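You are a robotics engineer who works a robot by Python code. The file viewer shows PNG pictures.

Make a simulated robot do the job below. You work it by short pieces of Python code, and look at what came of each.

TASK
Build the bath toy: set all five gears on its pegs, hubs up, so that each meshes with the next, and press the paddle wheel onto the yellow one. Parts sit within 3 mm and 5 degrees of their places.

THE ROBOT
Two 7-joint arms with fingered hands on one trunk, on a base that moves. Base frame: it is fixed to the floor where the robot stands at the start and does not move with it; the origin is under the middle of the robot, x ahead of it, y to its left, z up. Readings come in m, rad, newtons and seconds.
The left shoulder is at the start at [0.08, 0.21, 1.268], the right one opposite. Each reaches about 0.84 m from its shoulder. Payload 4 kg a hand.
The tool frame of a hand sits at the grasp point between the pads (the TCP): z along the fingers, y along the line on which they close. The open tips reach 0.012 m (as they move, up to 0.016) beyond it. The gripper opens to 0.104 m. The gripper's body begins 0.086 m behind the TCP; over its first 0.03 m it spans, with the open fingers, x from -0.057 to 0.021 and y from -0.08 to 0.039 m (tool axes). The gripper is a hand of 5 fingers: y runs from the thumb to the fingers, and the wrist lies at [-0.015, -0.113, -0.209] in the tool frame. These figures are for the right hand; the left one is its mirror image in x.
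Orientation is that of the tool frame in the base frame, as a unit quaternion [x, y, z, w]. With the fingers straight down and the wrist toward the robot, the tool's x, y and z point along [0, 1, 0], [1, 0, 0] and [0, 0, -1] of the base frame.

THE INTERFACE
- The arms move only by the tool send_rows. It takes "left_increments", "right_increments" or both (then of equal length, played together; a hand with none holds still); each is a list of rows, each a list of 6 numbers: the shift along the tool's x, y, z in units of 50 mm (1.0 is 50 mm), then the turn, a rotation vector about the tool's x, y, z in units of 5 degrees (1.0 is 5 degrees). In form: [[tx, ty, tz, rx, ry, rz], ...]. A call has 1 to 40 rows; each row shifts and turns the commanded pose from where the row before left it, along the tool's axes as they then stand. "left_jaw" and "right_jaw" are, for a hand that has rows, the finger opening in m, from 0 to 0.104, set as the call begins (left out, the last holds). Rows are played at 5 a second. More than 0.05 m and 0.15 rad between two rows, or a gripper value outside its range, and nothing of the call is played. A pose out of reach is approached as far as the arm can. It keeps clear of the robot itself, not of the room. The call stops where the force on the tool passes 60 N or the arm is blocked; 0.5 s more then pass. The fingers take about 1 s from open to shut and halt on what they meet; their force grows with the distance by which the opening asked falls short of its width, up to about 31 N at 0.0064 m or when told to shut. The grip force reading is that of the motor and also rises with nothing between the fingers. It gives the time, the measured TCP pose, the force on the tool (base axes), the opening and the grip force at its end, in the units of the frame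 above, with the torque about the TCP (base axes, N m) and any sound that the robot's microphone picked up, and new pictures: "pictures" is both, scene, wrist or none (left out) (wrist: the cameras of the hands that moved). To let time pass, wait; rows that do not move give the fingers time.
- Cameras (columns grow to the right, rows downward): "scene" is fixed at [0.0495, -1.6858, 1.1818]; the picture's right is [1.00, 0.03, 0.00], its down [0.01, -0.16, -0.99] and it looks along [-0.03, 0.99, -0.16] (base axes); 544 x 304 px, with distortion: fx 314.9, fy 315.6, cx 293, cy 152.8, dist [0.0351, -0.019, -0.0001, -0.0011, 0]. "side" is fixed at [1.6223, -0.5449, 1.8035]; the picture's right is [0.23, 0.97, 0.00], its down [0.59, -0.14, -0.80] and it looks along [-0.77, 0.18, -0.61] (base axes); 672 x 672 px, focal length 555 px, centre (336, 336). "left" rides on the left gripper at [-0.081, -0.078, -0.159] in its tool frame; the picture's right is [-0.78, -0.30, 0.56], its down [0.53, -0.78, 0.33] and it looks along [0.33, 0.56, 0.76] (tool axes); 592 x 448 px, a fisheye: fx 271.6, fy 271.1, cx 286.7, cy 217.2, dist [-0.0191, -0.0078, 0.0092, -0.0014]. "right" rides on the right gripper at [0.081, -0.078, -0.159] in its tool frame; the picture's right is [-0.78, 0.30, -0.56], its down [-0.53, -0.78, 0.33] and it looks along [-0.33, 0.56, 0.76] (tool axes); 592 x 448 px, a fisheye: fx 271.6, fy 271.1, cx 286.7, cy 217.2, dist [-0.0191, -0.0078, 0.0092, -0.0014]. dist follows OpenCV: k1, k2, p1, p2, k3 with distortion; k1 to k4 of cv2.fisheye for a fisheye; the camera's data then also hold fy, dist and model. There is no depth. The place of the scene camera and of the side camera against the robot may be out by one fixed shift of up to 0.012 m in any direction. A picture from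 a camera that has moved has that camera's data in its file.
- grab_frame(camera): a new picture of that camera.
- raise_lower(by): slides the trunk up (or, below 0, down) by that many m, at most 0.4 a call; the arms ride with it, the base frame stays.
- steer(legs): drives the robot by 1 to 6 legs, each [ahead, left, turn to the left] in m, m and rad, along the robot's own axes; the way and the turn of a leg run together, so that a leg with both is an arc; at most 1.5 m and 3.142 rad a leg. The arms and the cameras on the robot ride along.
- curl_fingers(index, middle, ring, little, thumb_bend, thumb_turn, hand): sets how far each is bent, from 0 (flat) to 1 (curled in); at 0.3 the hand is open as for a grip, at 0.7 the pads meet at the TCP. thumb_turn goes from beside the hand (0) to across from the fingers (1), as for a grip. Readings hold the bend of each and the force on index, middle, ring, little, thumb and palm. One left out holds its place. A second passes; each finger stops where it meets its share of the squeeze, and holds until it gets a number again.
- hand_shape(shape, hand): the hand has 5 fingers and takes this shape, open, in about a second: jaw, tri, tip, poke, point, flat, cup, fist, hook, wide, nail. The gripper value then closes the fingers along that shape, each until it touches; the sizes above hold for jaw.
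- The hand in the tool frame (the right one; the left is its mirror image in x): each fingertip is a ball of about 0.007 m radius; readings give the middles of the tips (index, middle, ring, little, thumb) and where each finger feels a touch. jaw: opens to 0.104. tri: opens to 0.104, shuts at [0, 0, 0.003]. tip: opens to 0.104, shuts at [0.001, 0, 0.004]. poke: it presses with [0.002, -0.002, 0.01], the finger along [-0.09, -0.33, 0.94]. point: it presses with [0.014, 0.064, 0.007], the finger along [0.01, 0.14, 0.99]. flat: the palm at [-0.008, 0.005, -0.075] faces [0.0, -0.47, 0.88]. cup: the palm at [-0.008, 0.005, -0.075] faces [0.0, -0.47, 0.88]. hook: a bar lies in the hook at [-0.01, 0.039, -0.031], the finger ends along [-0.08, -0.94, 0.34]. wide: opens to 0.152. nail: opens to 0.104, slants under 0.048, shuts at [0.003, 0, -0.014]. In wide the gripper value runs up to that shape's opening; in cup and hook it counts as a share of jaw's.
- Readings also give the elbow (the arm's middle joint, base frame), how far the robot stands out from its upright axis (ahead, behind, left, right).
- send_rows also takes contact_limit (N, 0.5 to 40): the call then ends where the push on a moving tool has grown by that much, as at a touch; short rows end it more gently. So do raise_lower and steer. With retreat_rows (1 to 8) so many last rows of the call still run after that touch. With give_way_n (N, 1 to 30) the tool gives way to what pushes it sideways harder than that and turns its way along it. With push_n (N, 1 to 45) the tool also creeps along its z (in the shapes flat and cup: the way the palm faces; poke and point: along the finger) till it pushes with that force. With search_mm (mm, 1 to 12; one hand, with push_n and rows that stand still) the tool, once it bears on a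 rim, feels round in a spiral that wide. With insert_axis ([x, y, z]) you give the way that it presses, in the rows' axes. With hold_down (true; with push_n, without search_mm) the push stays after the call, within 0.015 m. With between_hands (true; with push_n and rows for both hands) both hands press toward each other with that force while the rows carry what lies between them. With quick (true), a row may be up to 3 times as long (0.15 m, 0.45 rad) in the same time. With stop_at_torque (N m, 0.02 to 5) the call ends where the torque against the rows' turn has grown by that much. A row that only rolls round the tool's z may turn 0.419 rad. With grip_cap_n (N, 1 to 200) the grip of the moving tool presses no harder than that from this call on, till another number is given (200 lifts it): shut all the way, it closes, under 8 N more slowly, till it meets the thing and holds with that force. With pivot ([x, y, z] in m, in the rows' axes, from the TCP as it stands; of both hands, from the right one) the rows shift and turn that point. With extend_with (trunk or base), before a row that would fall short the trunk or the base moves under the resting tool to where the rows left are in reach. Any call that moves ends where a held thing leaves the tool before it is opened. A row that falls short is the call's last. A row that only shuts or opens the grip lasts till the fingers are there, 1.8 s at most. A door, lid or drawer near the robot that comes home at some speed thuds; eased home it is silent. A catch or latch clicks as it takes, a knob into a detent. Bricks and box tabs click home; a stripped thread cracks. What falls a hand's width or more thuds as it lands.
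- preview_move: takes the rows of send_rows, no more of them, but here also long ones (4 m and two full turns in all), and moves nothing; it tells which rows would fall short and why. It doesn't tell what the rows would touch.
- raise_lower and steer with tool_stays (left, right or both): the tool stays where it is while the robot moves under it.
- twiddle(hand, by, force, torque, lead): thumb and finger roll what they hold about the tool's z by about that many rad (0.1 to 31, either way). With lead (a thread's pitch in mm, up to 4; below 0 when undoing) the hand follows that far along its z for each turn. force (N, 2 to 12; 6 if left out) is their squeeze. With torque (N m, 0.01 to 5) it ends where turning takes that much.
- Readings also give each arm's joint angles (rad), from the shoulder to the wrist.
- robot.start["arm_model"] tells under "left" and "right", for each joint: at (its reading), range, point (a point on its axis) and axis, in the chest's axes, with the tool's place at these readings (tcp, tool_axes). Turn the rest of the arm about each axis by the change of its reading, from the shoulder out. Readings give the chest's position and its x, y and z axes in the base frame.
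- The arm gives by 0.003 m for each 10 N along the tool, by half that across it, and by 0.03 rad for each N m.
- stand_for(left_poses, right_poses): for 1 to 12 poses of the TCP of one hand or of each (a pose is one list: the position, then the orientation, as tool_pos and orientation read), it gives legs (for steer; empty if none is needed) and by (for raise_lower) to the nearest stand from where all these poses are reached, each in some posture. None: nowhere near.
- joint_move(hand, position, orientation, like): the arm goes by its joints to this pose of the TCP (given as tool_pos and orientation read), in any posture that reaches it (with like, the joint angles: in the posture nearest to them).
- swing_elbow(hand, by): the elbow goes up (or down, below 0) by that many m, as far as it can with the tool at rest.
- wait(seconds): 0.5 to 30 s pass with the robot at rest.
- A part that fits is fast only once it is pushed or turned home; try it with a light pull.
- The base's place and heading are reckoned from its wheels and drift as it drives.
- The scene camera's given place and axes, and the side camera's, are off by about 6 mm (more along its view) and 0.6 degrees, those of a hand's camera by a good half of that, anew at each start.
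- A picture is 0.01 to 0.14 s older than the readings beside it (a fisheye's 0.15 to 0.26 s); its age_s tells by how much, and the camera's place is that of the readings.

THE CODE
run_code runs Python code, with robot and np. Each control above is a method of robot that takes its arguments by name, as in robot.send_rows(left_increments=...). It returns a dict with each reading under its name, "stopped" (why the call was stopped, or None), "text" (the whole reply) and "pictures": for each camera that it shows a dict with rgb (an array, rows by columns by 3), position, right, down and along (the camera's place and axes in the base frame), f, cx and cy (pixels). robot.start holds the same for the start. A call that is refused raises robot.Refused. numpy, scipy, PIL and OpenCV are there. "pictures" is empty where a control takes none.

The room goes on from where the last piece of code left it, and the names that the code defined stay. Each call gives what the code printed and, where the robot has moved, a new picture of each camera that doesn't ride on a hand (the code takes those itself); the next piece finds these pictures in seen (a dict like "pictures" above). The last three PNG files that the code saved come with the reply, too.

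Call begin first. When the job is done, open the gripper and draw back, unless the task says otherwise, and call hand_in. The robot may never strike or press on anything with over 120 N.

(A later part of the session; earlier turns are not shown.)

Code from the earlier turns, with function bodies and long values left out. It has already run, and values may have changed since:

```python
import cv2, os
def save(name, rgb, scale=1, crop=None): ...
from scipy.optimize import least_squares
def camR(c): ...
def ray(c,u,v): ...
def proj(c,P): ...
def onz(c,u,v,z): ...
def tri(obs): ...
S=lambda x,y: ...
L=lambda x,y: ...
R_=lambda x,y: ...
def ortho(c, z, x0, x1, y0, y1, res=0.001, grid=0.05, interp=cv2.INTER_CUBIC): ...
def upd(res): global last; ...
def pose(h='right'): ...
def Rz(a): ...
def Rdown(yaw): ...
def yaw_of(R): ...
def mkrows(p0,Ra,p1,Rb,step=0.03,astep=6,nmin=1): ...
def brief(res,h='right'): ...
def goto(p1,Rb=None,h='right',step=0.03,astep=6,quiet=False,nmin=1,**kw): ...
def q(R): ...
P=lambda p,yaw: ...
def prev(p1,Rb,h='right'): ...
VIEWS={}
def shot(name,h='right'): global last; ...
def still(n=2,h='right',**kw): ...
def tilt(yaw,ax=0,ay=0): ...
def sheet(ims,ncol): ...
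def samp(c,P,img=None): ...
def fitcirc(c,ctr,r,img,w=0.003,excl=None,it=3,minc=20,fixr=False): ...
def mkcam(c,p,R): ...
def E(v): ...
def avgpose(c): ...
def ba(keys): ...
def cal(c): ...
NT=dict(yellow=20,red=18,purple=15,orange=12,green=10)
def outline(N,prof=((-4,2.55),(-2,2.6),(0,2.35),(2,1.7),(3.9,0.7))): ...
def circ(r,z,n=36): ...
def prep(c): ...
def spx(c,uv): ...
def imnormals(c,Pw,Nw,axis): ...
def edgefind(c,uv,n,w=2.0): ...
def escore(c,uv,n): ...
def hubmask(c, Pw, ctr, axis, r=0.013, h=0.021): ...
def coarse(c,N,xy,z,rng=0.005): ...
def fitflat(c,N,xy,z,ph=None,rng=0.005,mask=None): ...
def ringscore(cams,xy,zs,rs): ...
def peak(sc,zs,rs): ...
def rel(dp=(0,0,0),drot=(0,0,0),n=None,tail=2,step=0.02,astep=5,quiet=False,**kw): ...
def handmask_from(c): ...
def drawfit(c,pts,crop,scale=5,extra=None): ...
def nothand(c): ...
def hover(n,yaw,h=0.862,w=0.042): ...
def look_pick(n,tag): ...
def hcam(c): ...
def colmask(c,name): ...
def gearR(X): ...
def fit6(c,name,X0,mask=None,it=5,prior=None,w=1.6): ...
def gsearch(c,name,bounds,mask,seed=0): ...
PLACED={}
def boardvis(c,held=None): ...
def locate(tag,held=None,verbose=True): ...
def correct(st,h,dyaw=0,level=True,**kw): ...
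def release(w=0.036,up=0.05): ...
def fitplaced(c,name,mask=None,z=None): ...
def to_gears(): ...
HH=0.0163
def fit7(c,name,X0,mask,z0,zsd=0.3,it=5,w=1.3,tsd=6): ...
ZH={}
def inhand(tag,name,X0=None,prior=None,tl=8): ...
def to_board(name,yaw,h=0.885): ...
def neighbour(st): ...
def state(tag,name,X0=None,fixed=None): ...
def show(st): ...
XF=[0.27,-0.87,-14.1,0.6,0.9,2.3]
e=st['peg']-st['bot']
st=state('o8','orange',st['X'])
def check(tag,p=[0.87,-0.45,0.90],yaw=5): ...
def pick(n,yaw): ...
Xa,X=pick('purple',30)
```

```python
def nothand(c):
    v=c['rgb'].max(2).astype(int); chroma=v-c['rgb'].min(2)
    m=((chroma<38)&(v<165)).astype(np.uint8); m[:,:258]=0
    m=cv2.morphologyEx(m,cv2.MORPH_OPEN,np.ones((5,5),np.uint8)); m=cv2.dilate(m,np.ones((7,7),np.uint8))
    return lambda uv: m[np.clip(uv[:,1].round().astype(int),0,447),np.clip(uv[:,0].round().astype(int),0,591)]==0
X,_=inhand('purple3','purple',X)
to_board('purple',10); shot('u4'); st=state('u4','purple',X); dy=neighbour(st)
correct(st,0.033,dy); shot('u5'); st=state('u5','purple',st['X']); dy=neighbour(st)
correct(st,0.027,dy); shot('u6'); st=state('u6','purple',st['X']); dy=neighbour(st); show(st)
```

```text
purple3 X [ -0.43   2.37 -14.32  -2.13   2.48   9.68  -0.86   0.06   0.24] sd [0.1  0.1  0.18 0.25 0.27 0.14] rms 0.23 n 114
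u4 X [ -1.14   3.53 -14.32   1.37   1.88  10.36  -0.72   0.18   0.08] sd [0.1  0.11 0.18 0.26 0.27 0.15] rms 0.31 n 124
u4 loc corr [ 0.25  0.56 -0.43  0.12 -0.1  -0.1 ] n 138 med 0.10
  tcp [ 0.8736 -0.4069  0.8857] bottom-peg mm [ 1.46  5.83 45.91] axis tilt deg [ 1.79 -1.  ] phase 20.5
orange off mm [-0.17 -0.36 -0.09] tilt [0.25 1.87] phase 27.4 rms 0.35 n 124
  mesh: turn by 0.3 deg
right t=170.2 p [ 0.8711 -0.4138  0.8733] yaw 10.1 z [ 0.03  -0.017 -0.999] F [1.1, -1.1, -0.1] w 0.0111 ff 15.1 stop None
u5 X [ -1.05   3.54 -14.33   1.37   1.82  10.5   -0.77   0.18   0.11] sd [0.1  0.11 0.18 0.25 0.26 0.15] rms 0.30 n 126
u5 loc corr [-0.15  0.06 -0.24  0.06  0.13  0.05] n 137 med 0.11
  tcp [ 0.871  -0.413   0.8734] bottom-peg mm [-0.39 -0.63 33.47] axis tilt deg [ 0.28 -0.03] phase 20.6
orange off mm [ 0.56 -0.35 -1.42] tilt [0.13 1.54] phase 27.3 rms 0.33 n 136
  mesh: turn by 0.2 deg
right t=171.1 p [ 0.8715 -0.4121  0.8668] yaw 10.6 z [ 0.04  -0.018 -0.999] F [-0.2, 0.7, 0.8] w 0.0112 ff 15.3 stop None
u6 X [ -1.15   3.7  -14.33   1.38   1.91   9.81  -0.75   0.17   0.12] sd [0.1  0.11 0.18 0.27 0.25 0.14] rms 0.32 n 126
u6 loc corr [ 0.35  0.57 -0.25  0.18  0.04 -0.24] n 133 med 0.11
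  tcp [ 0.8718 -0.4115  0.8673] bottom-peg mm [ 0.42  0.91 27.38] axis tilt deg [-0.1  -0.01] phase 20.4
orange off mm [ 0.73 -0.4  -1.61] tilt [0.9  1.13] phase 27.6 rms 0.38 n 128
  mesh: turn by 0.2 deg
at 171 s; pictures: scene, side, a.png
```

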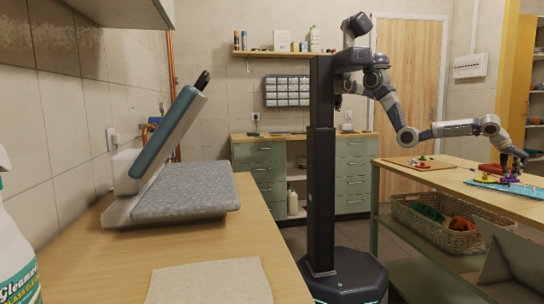

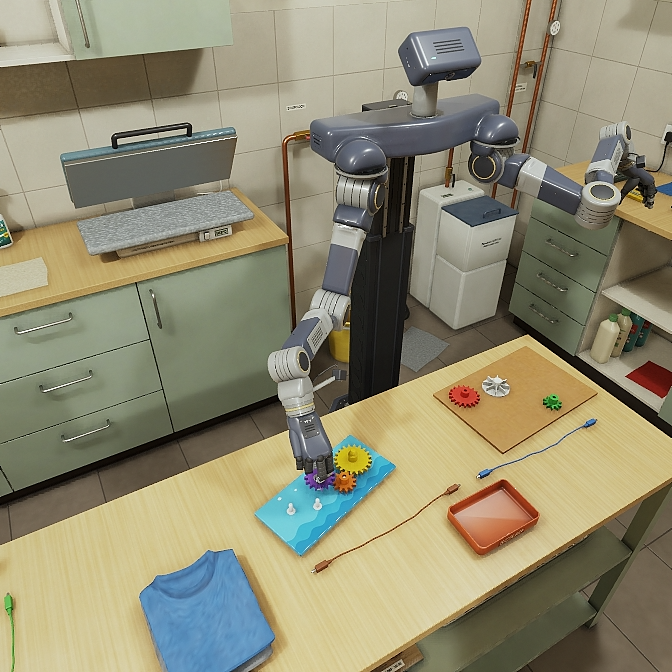

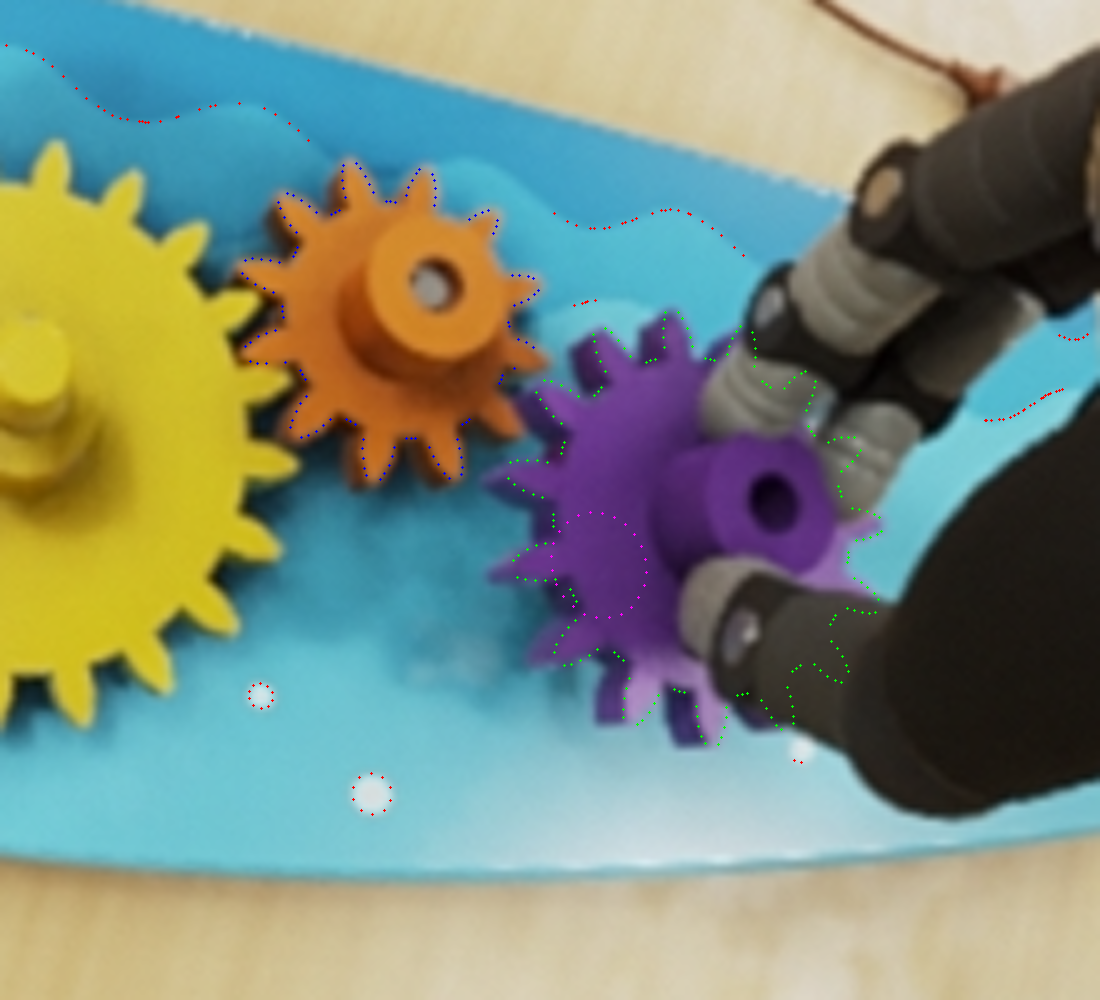

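```python
e=st['peg']-st['bot']
rel([e[0]*.7,e[1]*.7,-0.002],quiet=True,tail=3); shot('u7'); st=state('u7','purple',st['X'])
e=st['peg']-st['bot']
assert np.linalg.norm(e[:2])<0.0013
rel([e[0]*.6,e[1]*.6,-0.0005],quiet=True,tail=0)
res=rel([0,0,e[2]+0.0115],step=0.001,tail=2,contact_limit=3)
shot('u8'); st=state('u8','purple',st['X']); dy=neighbour(st); show(st)
```

```text
u7 X [ -1.11   3.73 -14.32   1.49   1.71   9.92  -0.78   0.13   0.12] sd [0.12 0.12 0.18 0.31 0.34 0.23] rms 0.27 n 120
u7 loc corr [ 1.65  0.18  0.3   0.13 -0.14  0.19] n 138 med 0.18
  tcp [ 0.8717 -0.4124  0.8655] bottom-peg mm [ 0.4   0.08 25.57] axis tilt deg [-0.27 -0.17] phase 20.5
right t=176.0 p [ 0.8711 -0.4131  0.8532] yaw 10.7 z [ 0.037 -0.018 -0.999] F [-2.1, 0.3, 0.1] w 0.0103 ff 15.6 stop None
u8 X [ -1.87   3.78 -14.32   2.67   2.57  11.06  -0.87   0.05   0.26] sd [0.1  0.1  0.18 0.24 0.27 0.16] rms 0.32 n 128
u8 loc corr [ 0.94  0.37 -0.73  0.07  0.1  -0.85] n 123 med 0.18
  tcp [ 0.8723 -0.4122  0.8522] bottom-peg mm [ 0.01  0.38 12.31] axis tilt deg [ 0.89 -1.08] phase 21.7
orange off mm [ 0.4  -0.39 -0.62] tilt [0.09 0.73] phase 27.4 rms 0.37 n 111
  mesh: turn by -0.9 deg
at 176 s; pictures: scene, side, a.png
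```

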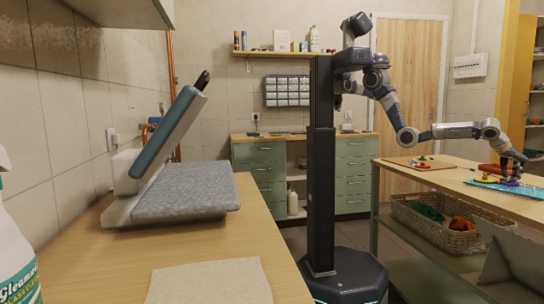

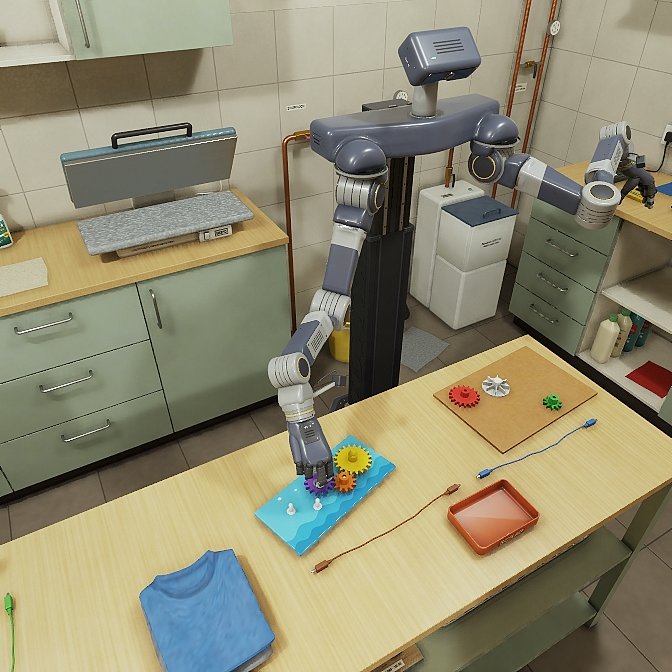

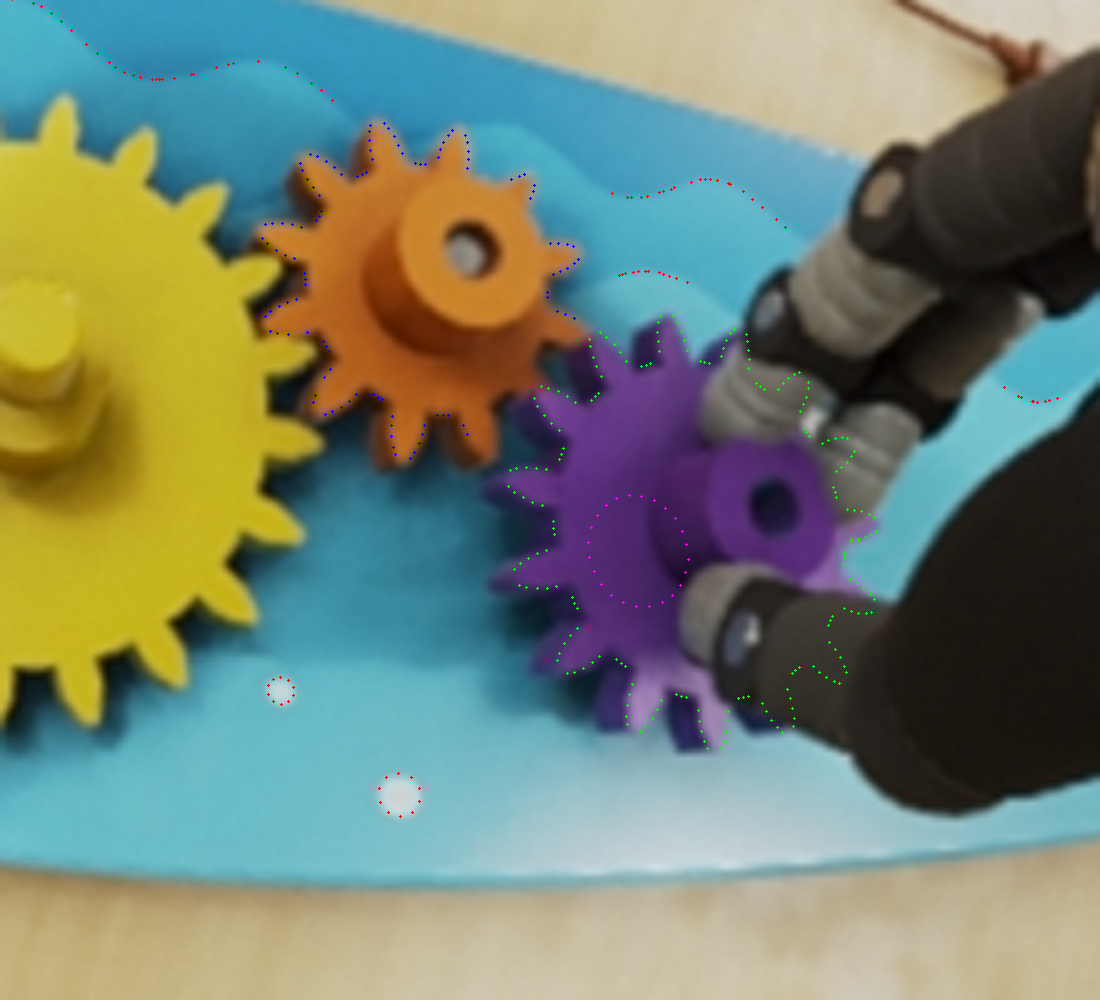

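```python
rel([-0.0007,0,-0.001],(0,0,-0.7),quiet=True,tail=0)
res=rel([0,0,-0.015],step=0.001,tail=0,contact_limit=4)
still(2); shot('u9'); st=state('u9','purple',st['X'])
assert (st['bot']-st['peg'])[2]<0.002
release(0.034); PLACED['purple']=None
check('v3',[0.88,-0.48,0.90])
```

```text
right t=179.9 p [ 0.8707 -0.4133  0.8419] yaw 9.8 z [ 0.041 -0.019 -0.999] F [0.5, -0.5, 1.5] w 0.0089 ff 14.4 stop stopped in row 15 (right hand): the force on the tool changed by as much as was asked; the commanded pose now lies on the row's line, as far along as the tool got
u9 X [ -1.45   3.66 -14.36   0.79   0.95   9.47  -0.96   0.1    0.23] sd [0.11 0.11 0.18 0.26 0.32 0.17] rms 0.31 n 120
u9 loc corr [ 0.24  0.12  0.36  0.2   0.04 -0.82] n 124 med 0.10
  tcp [ 0.8719 -0.4125  0.8414] bottom-peg mm [ 0.46 -0.13  1.44] axis tilt deg [-1.27  0.41] phase 19.3
right t=182.8 p [ 0.8715 -0.4125  0.841 ] yaw 9.8 z [ 0.04  -0.018 -0.999] F [0.3, 0.2, -0.1] w 0.0347 ff 0.1 stop None
v3 loc corr [ 0.57 -0.18  0.3   0.18 -0.04 -0.31] n 277 med 0.10
yellow off mm [-0.35  0.66 -0.65] tilt [-0.74 -0.6 ] phase 16.2 rms 0.31 n 259
orange off mm [ 0.52  0.32 -1.53] tilt [ 0.18 -0.29] phase 27.7 rms 0.32 n 156
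purple off mm [ 0.72  0.24 -2.54] tilt [-0.12  0.3 ] phase 19.4 rms 0.30 n 194
at 186 s; pictures: scene, side, a.png
```

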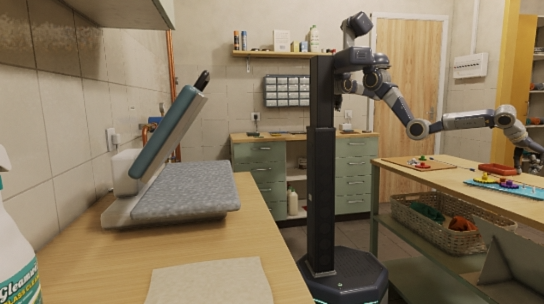

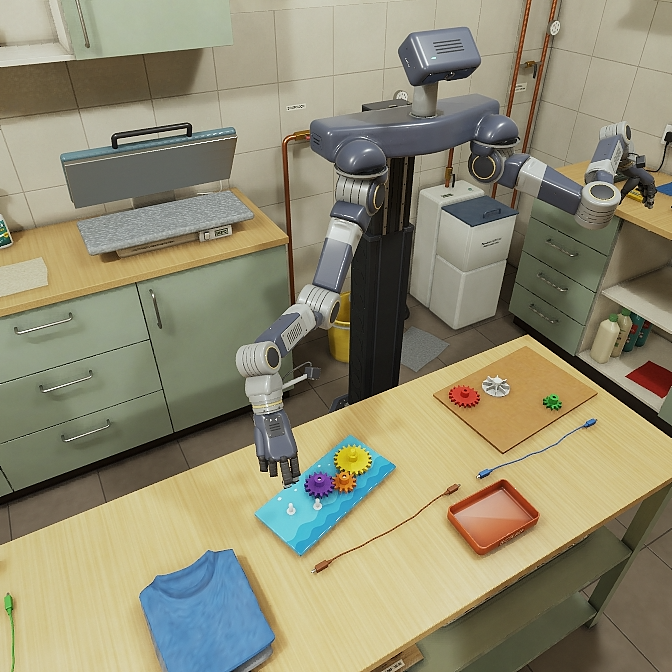

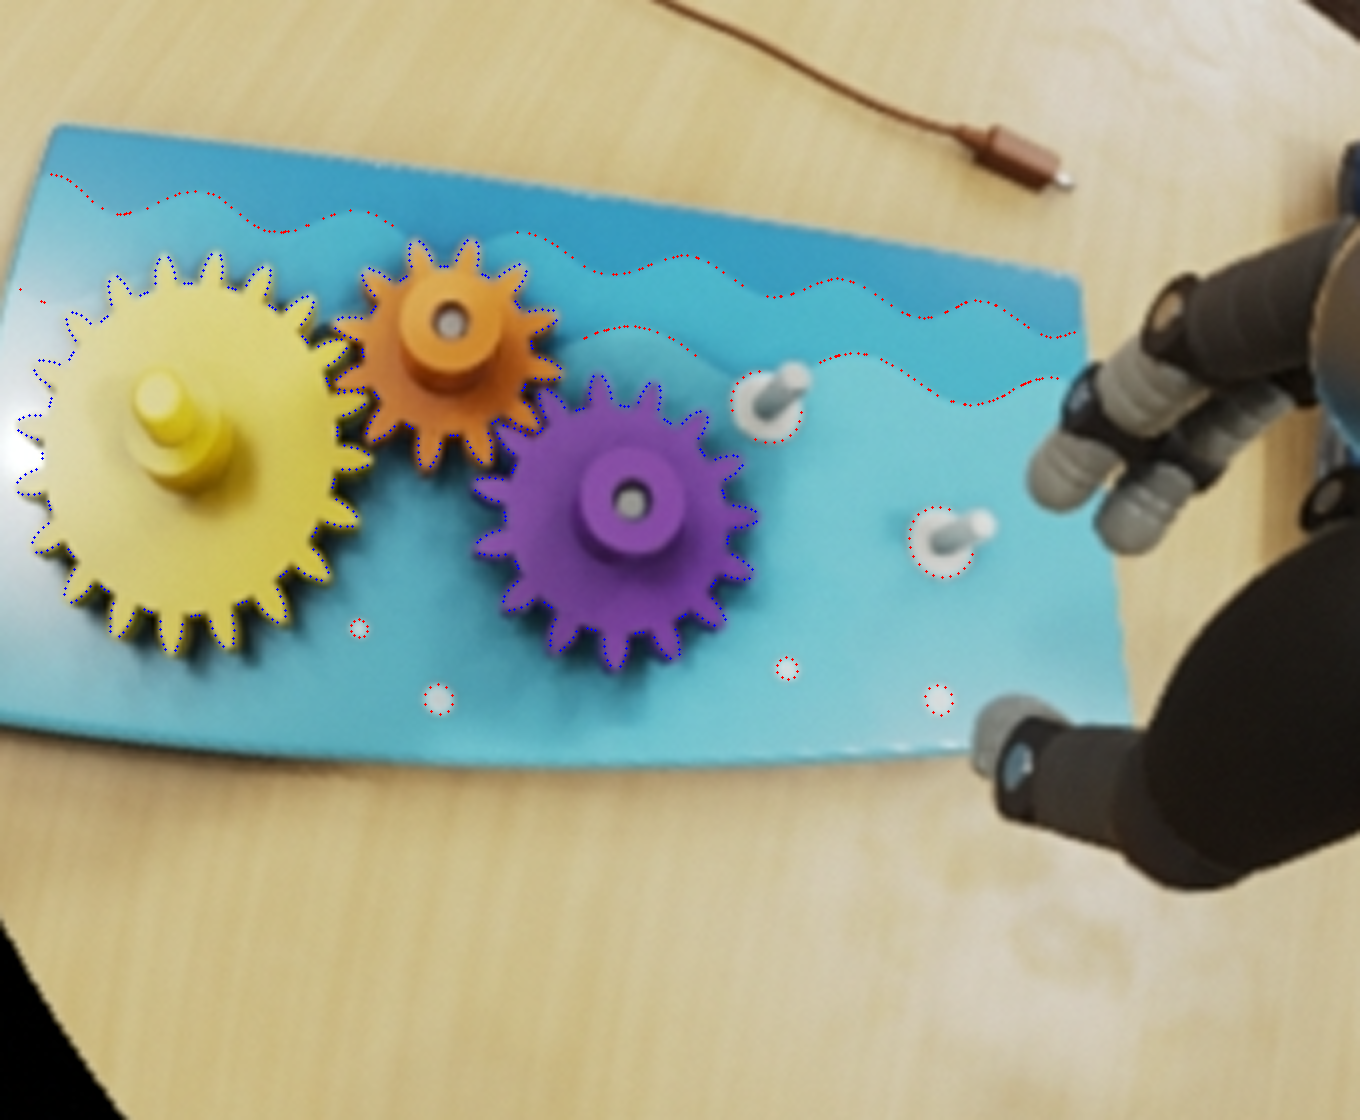

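```python
to_gears(); Xa,X=pick('green',45)
```

```text
green fit [0.7553 0.2182 0.8198] [5.064 0.972 0.408 0.546] offset mm [  1.4878  -0.5761 -33.9239] tool z [-0.0033 -0.0046 -1.    ] yaw 45.19172002314525
green fit [0.756  0.2185 0.8198] [4.894 0.972 0.414 0.546] offset mm [  0.1225   0.0988 -19.0948] tool z [-0.0036 -0.0046 -1.    ] yaw 45.21672848846116
right t=197.0 p [0.754  0.2144 0.8335] yaw 45.1 z [-0.002 -0.004 -1.   ] F [-0.4, 0.4, -0.1] w 0.0364 ff 0.0 stop None
right t=199.8 p [0.7536 0.2163 0.8342] yaw 45.1 z [-0.002 -0.004 -1.   ] F [-0.2, -0.2, 0.5] w 0.0125 ff 15.1 stop None
[[0.0076, 0.0124, 0.0037], [-0.0103, 0.0097, 0.0034], [-0.025, -0.0052, -0.0655], [-0.0367, -0.0057, -0.0716], [0.0004, -0.0161, 0.0021]] [11.2, 9.1, 0.0, 0.0, 13.5, 0.1]
{'orange': np.float64(-14.130559760241134), 'purple': np.float64(-14.317537795828228), 'green': np.float64(-13.706615921303511)}
right t=201.5 p [0.7549 0.214  0.869 ] yaw 45.1 z [-0.002 -0.004 -1.   ] F [1.4, -0.4, -0.2] w 0.0125 ff 15.0 stop None
[[0.0084, 0.0128, 0.0044], [-0.0103, 0.0097, 0.0034], [-0.025, -0.0052, -0.0655], [-0.0367, -0.0057, -0.0716], [0.0004, -0.0161, 0.0021]] [11.1, 9.7, 0.0, 0.1, 13.7, 0.0]
green2 X [  0.14   0.52 -13.71  -1.98   2.26   0.87  -0.44   0.08   0.27] sd [0.23 0.28 0.18 0.85 0.82 0.79] rms 0.27 n 57
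green3 X [ -2.76   4.06 -13.72 -10.08  -0.96  34.64  -0.92  -0.36  -0.07] sd [0.16 0.14 0.18 0.54 0.75 0.36] rms 0.57 n 62
at 202 s; pictures: scene, side, a.png
```

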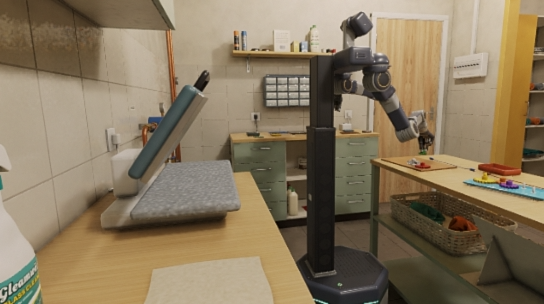

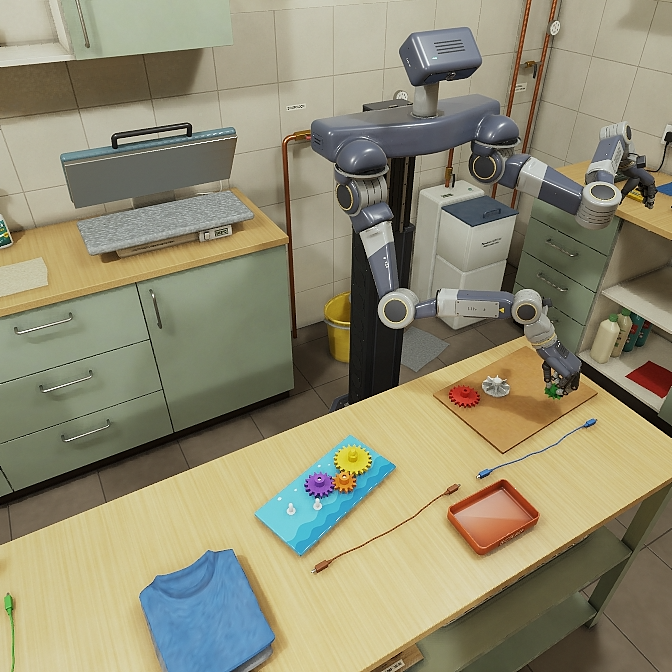

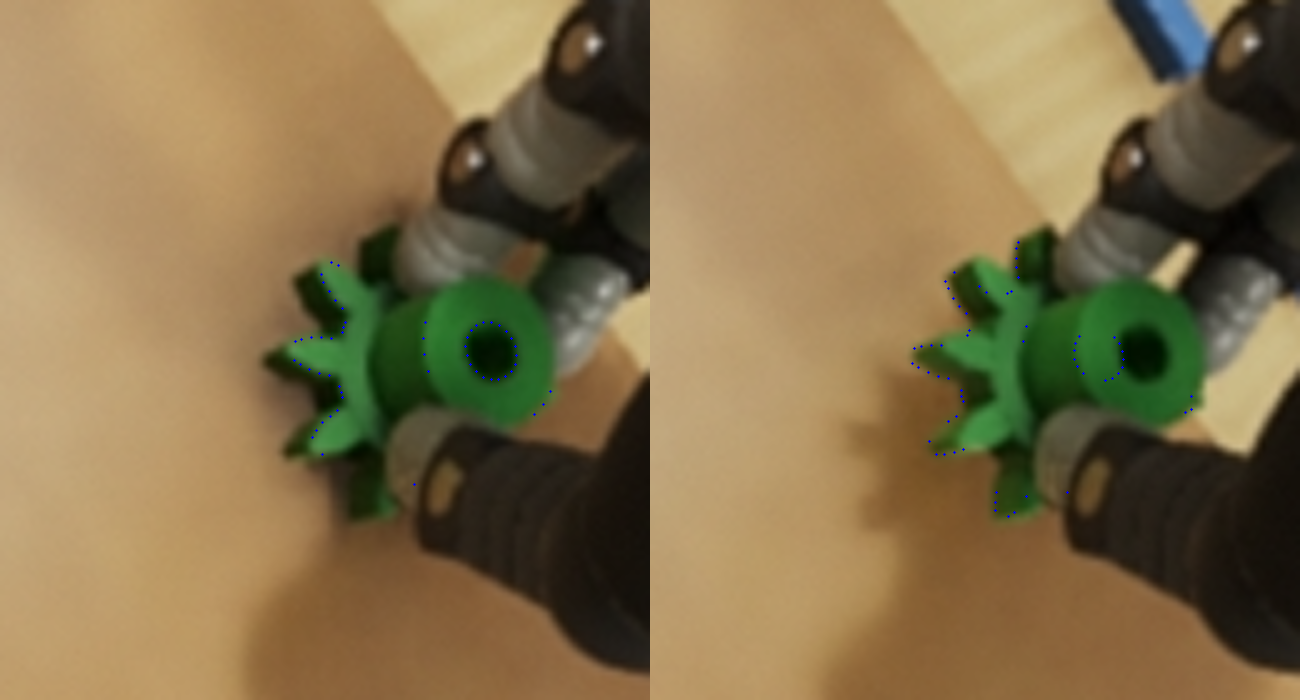

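```python
def fit7(c,name,X0,mask,z0,zsd=0.3,it=5,w=1.3,tsd=6):
    N=NT[name]; M,Nn=outline(N); Rn=M/np.linalg.norm(M,axis=1)[:,None]
    Bm,Bn=circ(0.0041,HH,20); Hm,Hn=circ(0.011,HH,30)
    A=np.vstack([M,Bm,Hm]); An=np.vstack([Nn,Bn,Hn]); ty=np.r_[np.zeros(len(M)),np.ones(20),2*np.ones(30)]
    Dr=np.vstack([Rn,0*Bn,0*Hn]); Db=np.vstack([0*Rn,Bn,0*Hn]); Dn=np.vstack([Nn,0*Bn,0*Hn])
    X=np.r_[X0[:6],-0.9,0.1,0.28].astype(float)
    d=X[:3]*1e-3-c['position']; X[:3]+=d/d[2]*(z0-X[2])
    W=lambda X:(A+(Dr*X[6]+Db*X[7]+Dn*X[8])*1e-3)@gearR(X).T+X[:3]*1e-3
    for k in range(it):
        R=gearR(X); Pw=W(X); uv,n=imnormals(c,Pw,An@R.T,R[:,2]); e,g=edgefind(c,uv,n,w if k>1 else w*1.5)
        ok=(g>6)&(hubmask(c,Pw,X[:3]*1e-3,R[:,2],0.0125,0.017)|(ty>0))&(mask(uv)|(ty==1))
        wt=np.where(ty==1,1.3,1.0)[ok]
        f=least_squares(lambda X:np.r_[((proj(c,W(X)[ok])-e[ok])*n[ok]).sum(1)*wt,(X[2]-z0)/zsd*0.5,X[3:5]/tsd*.3,(X[6]+0.9)/0.06*.3,X[7]*.3,(X[8]-.28)/0.1*.3],X,loss='soft_l1',f_scale=0.3); X=f.x
    sd=np.sqrt(np.diag(np.linalg.inv(f.jac.T@f.jac)))*0.3
    return X,sd,np.sqrt(np.mean(f.fun**2)),Pw[ok]
ZH['green']=-14.0
Xa,ia=inhand('green2','green',Xa); X,ib=inhand('green3','green',Xa)
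to_board('green',10); shot('n4'); st=state('n4','green',X); dy=neighbour(st)
save('b.png',np.hstack([ia,ib,st['im']])); show(st)
```

```text
green2 X [  0.19   0.98 -13.92  -0.15   2.13   1.56  -0.88   0.13   0.31] sd [0.25 0.23 0.2  0.73 0.86 0.79] rms 0.25 n 57
green3 X [  0.22   0.73 -13.93   0.65   1.88  -0.98  -0.89   0.1    0.33] sd [0.24 0.2  0.2  0.68 0.86 0.78] rms 0.32 n 65
n4 X [  0.26   0.65 -13.97   0.53   1.73   0.6   -0.91   0.24   0.28] sd [0.2  0.19 0.18 0.68 0.69 0.58] rms 0.30 n 63
n4 loc corr [ 0.63  0.91 -0.62  0.29 -0.11 -0.88] n 156 med 0.11
  tcp [ 0.9191 -0.4226  0.8861] bottom-peg mm [ 0.65  1.45 46.67] axis tilt deg [ 1.76 -0.32] phase 10.5
purple off mm [ 0.2  -0.69 -2.76] tilt [-0.25  0.47] phase 19.3 rms 0.31 n 194
  mesh: turn by 10.0 deg
at 210 s; pictures: scene, side, b.png, a.png
```

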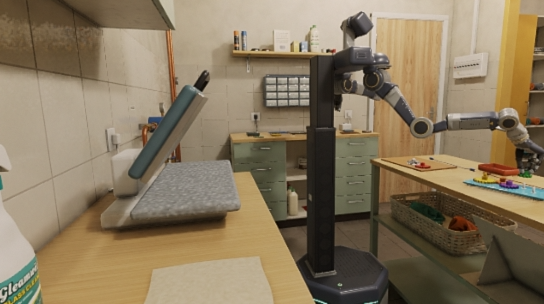

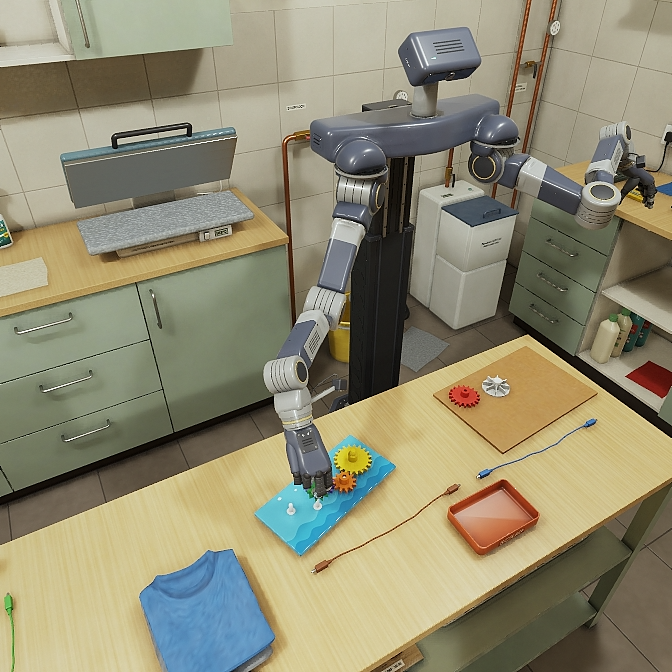

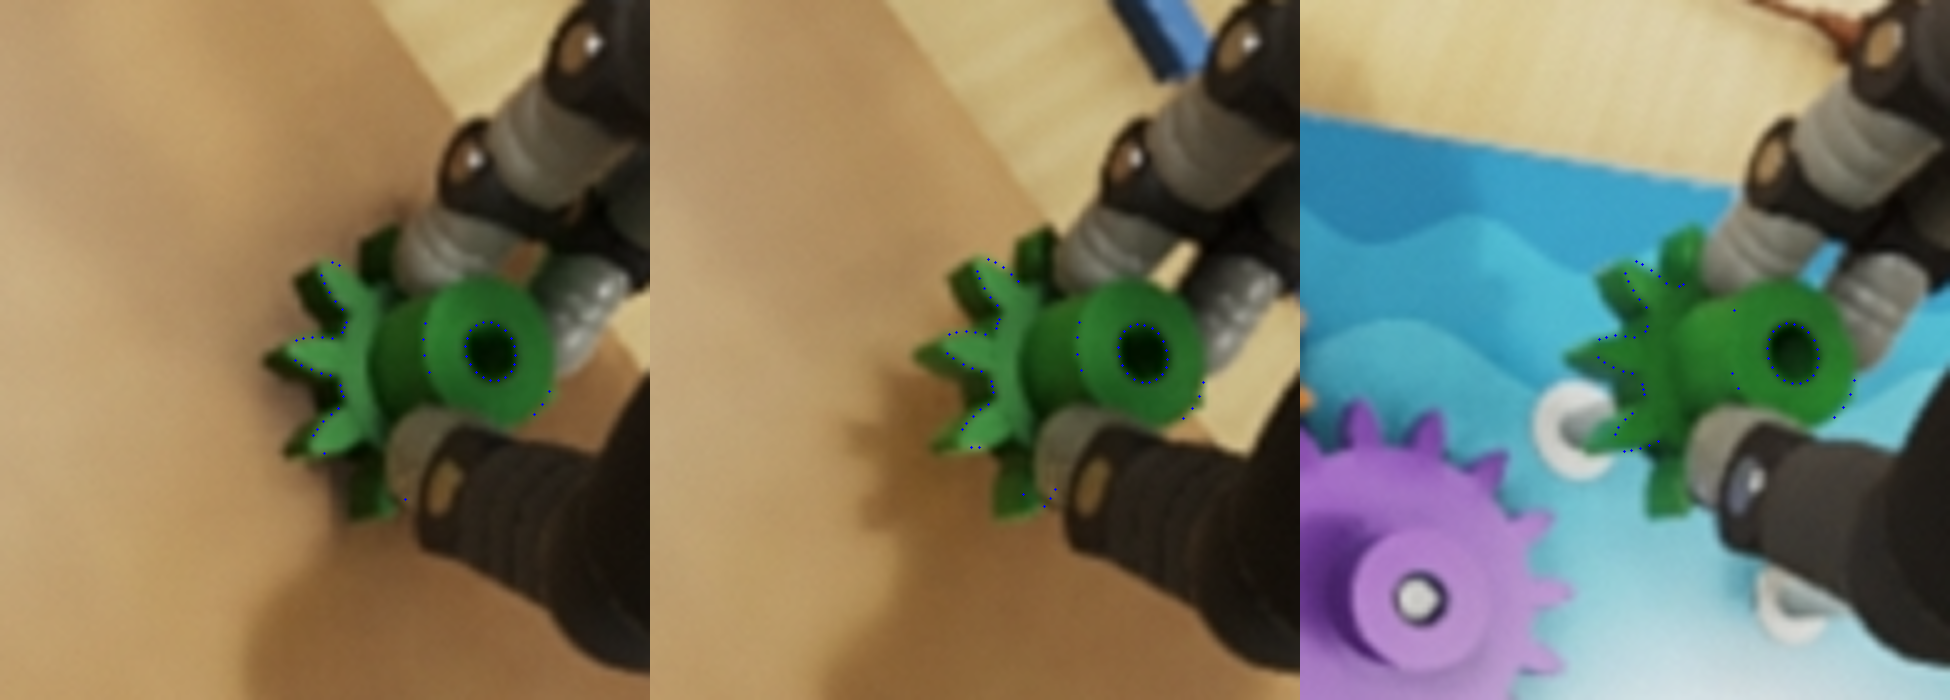

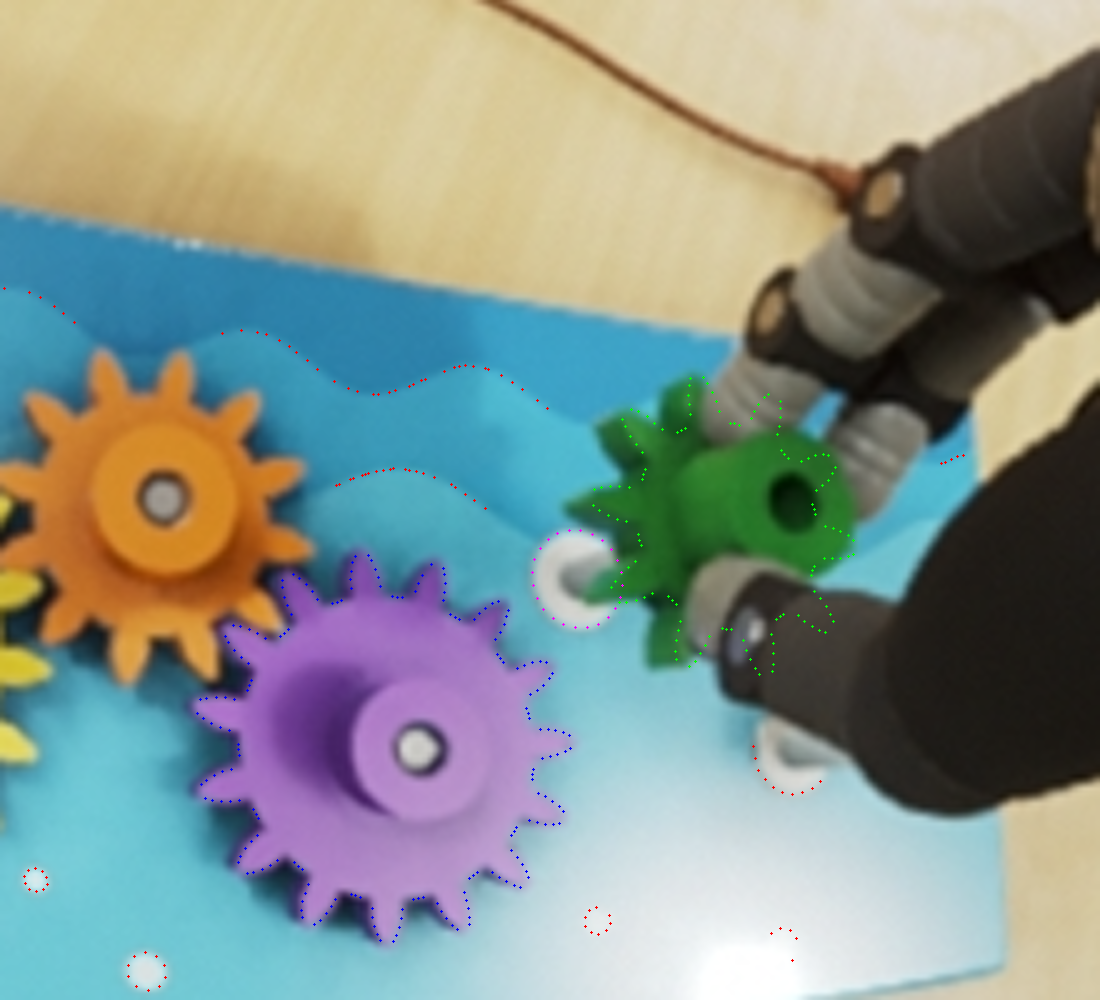

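```python
XF=[0.45,0.7,-14.0,0.5,0.6,0.3]
st=state('n4','green',fixed=XF); dy=neighbour(st)
correct(st,0.031,dy); shot('n5'); st=state('n5','green',fixed=XF); dy=neighbour(st)
e=st['peg']-st['bot']
rel([e[0]*.7,e[1]*.7,e[2]+0.0255],(0,0,dy),quiet=True,tail=3); shot('n6'); st=state('n6','green',fixed=XF); dy=neighbour(st)
e=st['peg']-st['bot']
assert np.linalg.norm(e[:2])<0.0013
rel([e[0]*.7-0.0002,e[1]*.7-0.0002,-0.0005],quiet=True,tail=0)
res=rel([0,0,e[2]+0.0115],step=0.001,tail=2,contact_limit=3)
shot('n7'); st=state('n7','green',XF); dy=neighbour(st); show(st)
```

```text
n4 X [  0.26   0.66 -13.97   0.56   1.67   0.65  -0.91   0.25   0.27] sd [0.2  0.19 0.18 0.68 0.69 0.58] rms 0.30 n 63
n4 loc corr [ 0.63  0.91 -0.62  0.29 -0.11 -0.88] n 156 med 0.11
  tcp [ 0.9191 -0.4226  0.8861] bottom-peg mm [ 1.    1.55 46.64] axis tilt deg [ 0.63 -0.48] phase 10.2
purple off mm [ 0.2  -0.69 -2.76] tilt [-0.25  0.47] phase 19.3 rms 0.31 n 194
  mesh: turn by 10.4 deg
right t=211.3 p [ 0.918  -0.4246  0.8695] yaw 20.2 z [ 0.017 -0.004 -1.   ] F [-0.8, -0.1, -0.3] w 0.0116 ff 15.5 stop None
n5 X [  0.19   1.02 -13.95   1.59   2.94   0.35  -0.9    0.24   0.26] sd [0.22 0.2  0.19 0.76 0.78 0.63] rms 0.26 n 62
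n5 loc corr [-0.13  1.02  0.1   0.35  0.13  0.05] n 158 med 0.10
  tcp [ 0.918  -0.4238  0.8695] bottom-peg mm [ 0.05  0.24 30.03] axis tilt deg [-0.21 -0.06] phase 20.5
purple off mm [ 0.43 -0.27 -2.15] tilt [0.13 0.65] phase 19.4 rms 0.30 n 195
  mesh: turn by -0.2 deg
n6 X [  0.3    0.78 -13.96   0.58   2.78   0.21  -0.89   0.22   0.24] sd [0.21 0.18 0.18 0.67 0.72 0.58] rms 0.28 n 63
n6 loc corr [ 1.13  0.58 -0.37  0.36 -0.07 -0.45] n 159 med 0.18
  tcp [ 0.9181 -0.4236  0.8655] bottom-peg mm [ 0.15  0.51 26.07] axis tilt deg [-0.18 -0.08] phase 20.5
purple off mm [ 0.33 -0.31 -2.02] tilt [0.08 0.71] phase 19.4 rms 0.28 n 194
  mesh: turn by -0.2 deg
right t=216.4 p [ 0.9178 -0.426   0.8499] yaw 20.2 z [ 0.015 -0.003 -1.   ] F [-0.1, 0.1, 0.5] w 0.0113 ff 15.3 stop None
n7 X [ -0.42   1.23 -13.93   2.69   2.6    1.55  -0.87   0.1    0.31] sd [0.23 0.17 0.19 0.55 0.76 0.62] rms 0.33 n 66
n7 loc corr [ 0.9   0.8  -0.27  0.23 -0.05 -0.34] n 154 med 0.18
  tcp [ 0.9192 -0.4249  0.8494] bottom-peg mm [-0.17 -0.4  10.04] axis tilt deg [ 2.51 -1.51] phase 21.8
purple off mm [ 0.48 -0.36 -1.9 ] tilt [0.08 0.09] phase 19.4 rms 0.29 n 170
  mesh: turn by -1.4 deg
at 216 s; pictures: scene, side, a.png
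```

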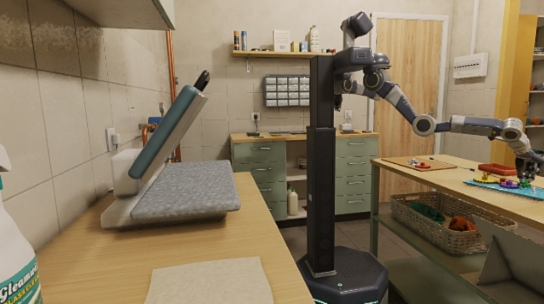

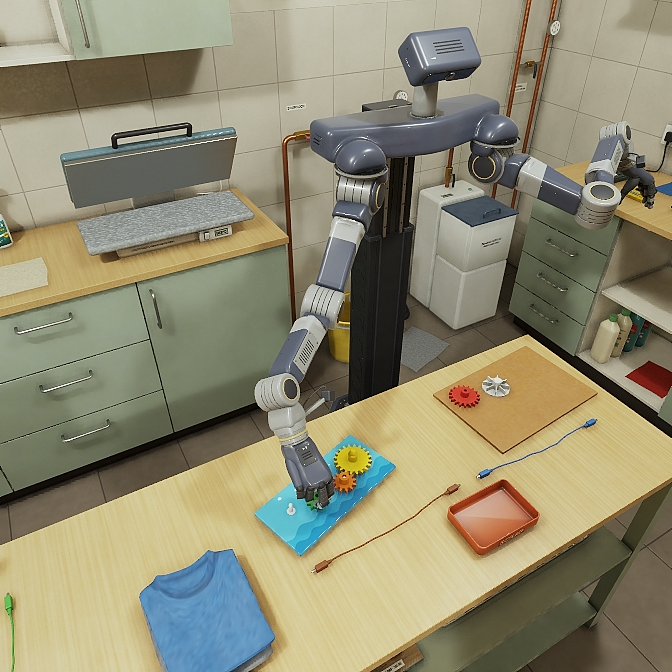

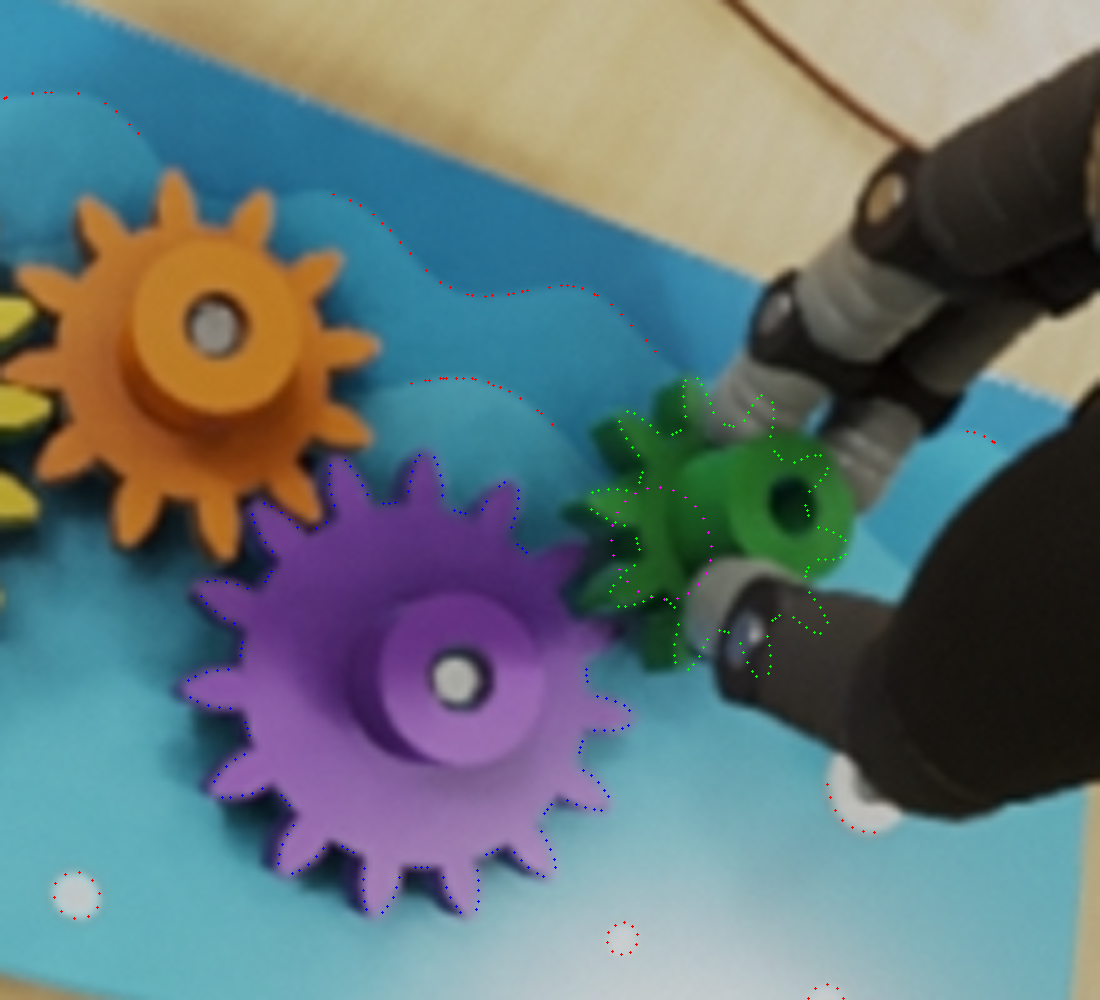

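```python
rel([-0.0005,0.0008,-0.001],(0,0,-0.7),quiet=True,tail=0)
res=rel([0,0,-0.013],step=0.001,tail=0,contact_limit=4)
still(2); shot('n8'); st=state('n8','green',st['X'])
assert (st['bot']-st['peg'])[2]<0.002
release(0.033); PLACED['green']=None
check('v4',[0.89,-0.49,0.90])
```

```text
right t=220.3 p [ 0.9182 -0.4252  0.8394] yaw 19.7 z [ 0.015 -0.003 -1.   ] F [0.0, -0.5, 1.5] w 0.0119 ff 14.9 stop stopped in row 14 (right hand): the force on the tool changed by as much as was asked; the commanded pose now lies on the row's line, as far along as the tool got
n8 X [  0.33   0.97 -13.97   1.38   0.38   2.08  -0.88   0.09   0.29] sd [0.2  0.19 0.18 0.63 0.69 0.56] rms 0.33 n 63
n8 loc corr [ 0.38  0.16 -0.31  0.08  0.03 -0.18] n 148 med 0.18
  tcp [ 0.9188 -0.4242  0.8394] bottom-peg mm [ 0.63  0.22 -0.07] axis tilt deg [-0.06 -0.99] phase 21.8
right t=222.9 p [ 0.9179 -0.4251  0.8386] yaw 19.7 z [ 0.015 -0.003 -1.   ] F [0.4, -1.1, 0.7] w 0.033 ff 0.2 stop None
v4 loc corr [-0.4   0.04  0.46  0.23  0.28 -0.82] n 245 med 0.10
yellow off mm [-0.39  0.79 -1.07] tilt [-0.62 -0.28] phase 16.2 rms 0.30 n 260
orange off mm [ 0.67  0.67 -2.43] tilt [-0.16 -0.59] phase 27.6 rms 0.30 n 155
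purple off mm [ 0.57  0.4  -2.27] tilt [-0.23  0.41] phase 19.5 rms 0.31 n 192
green off mm [ 1.56  0.17 -3.68] tilt [0.5 2.3] phase 21.3 rms 0.34 n 102
at 226 s; pictures: scene, side, a.png
```

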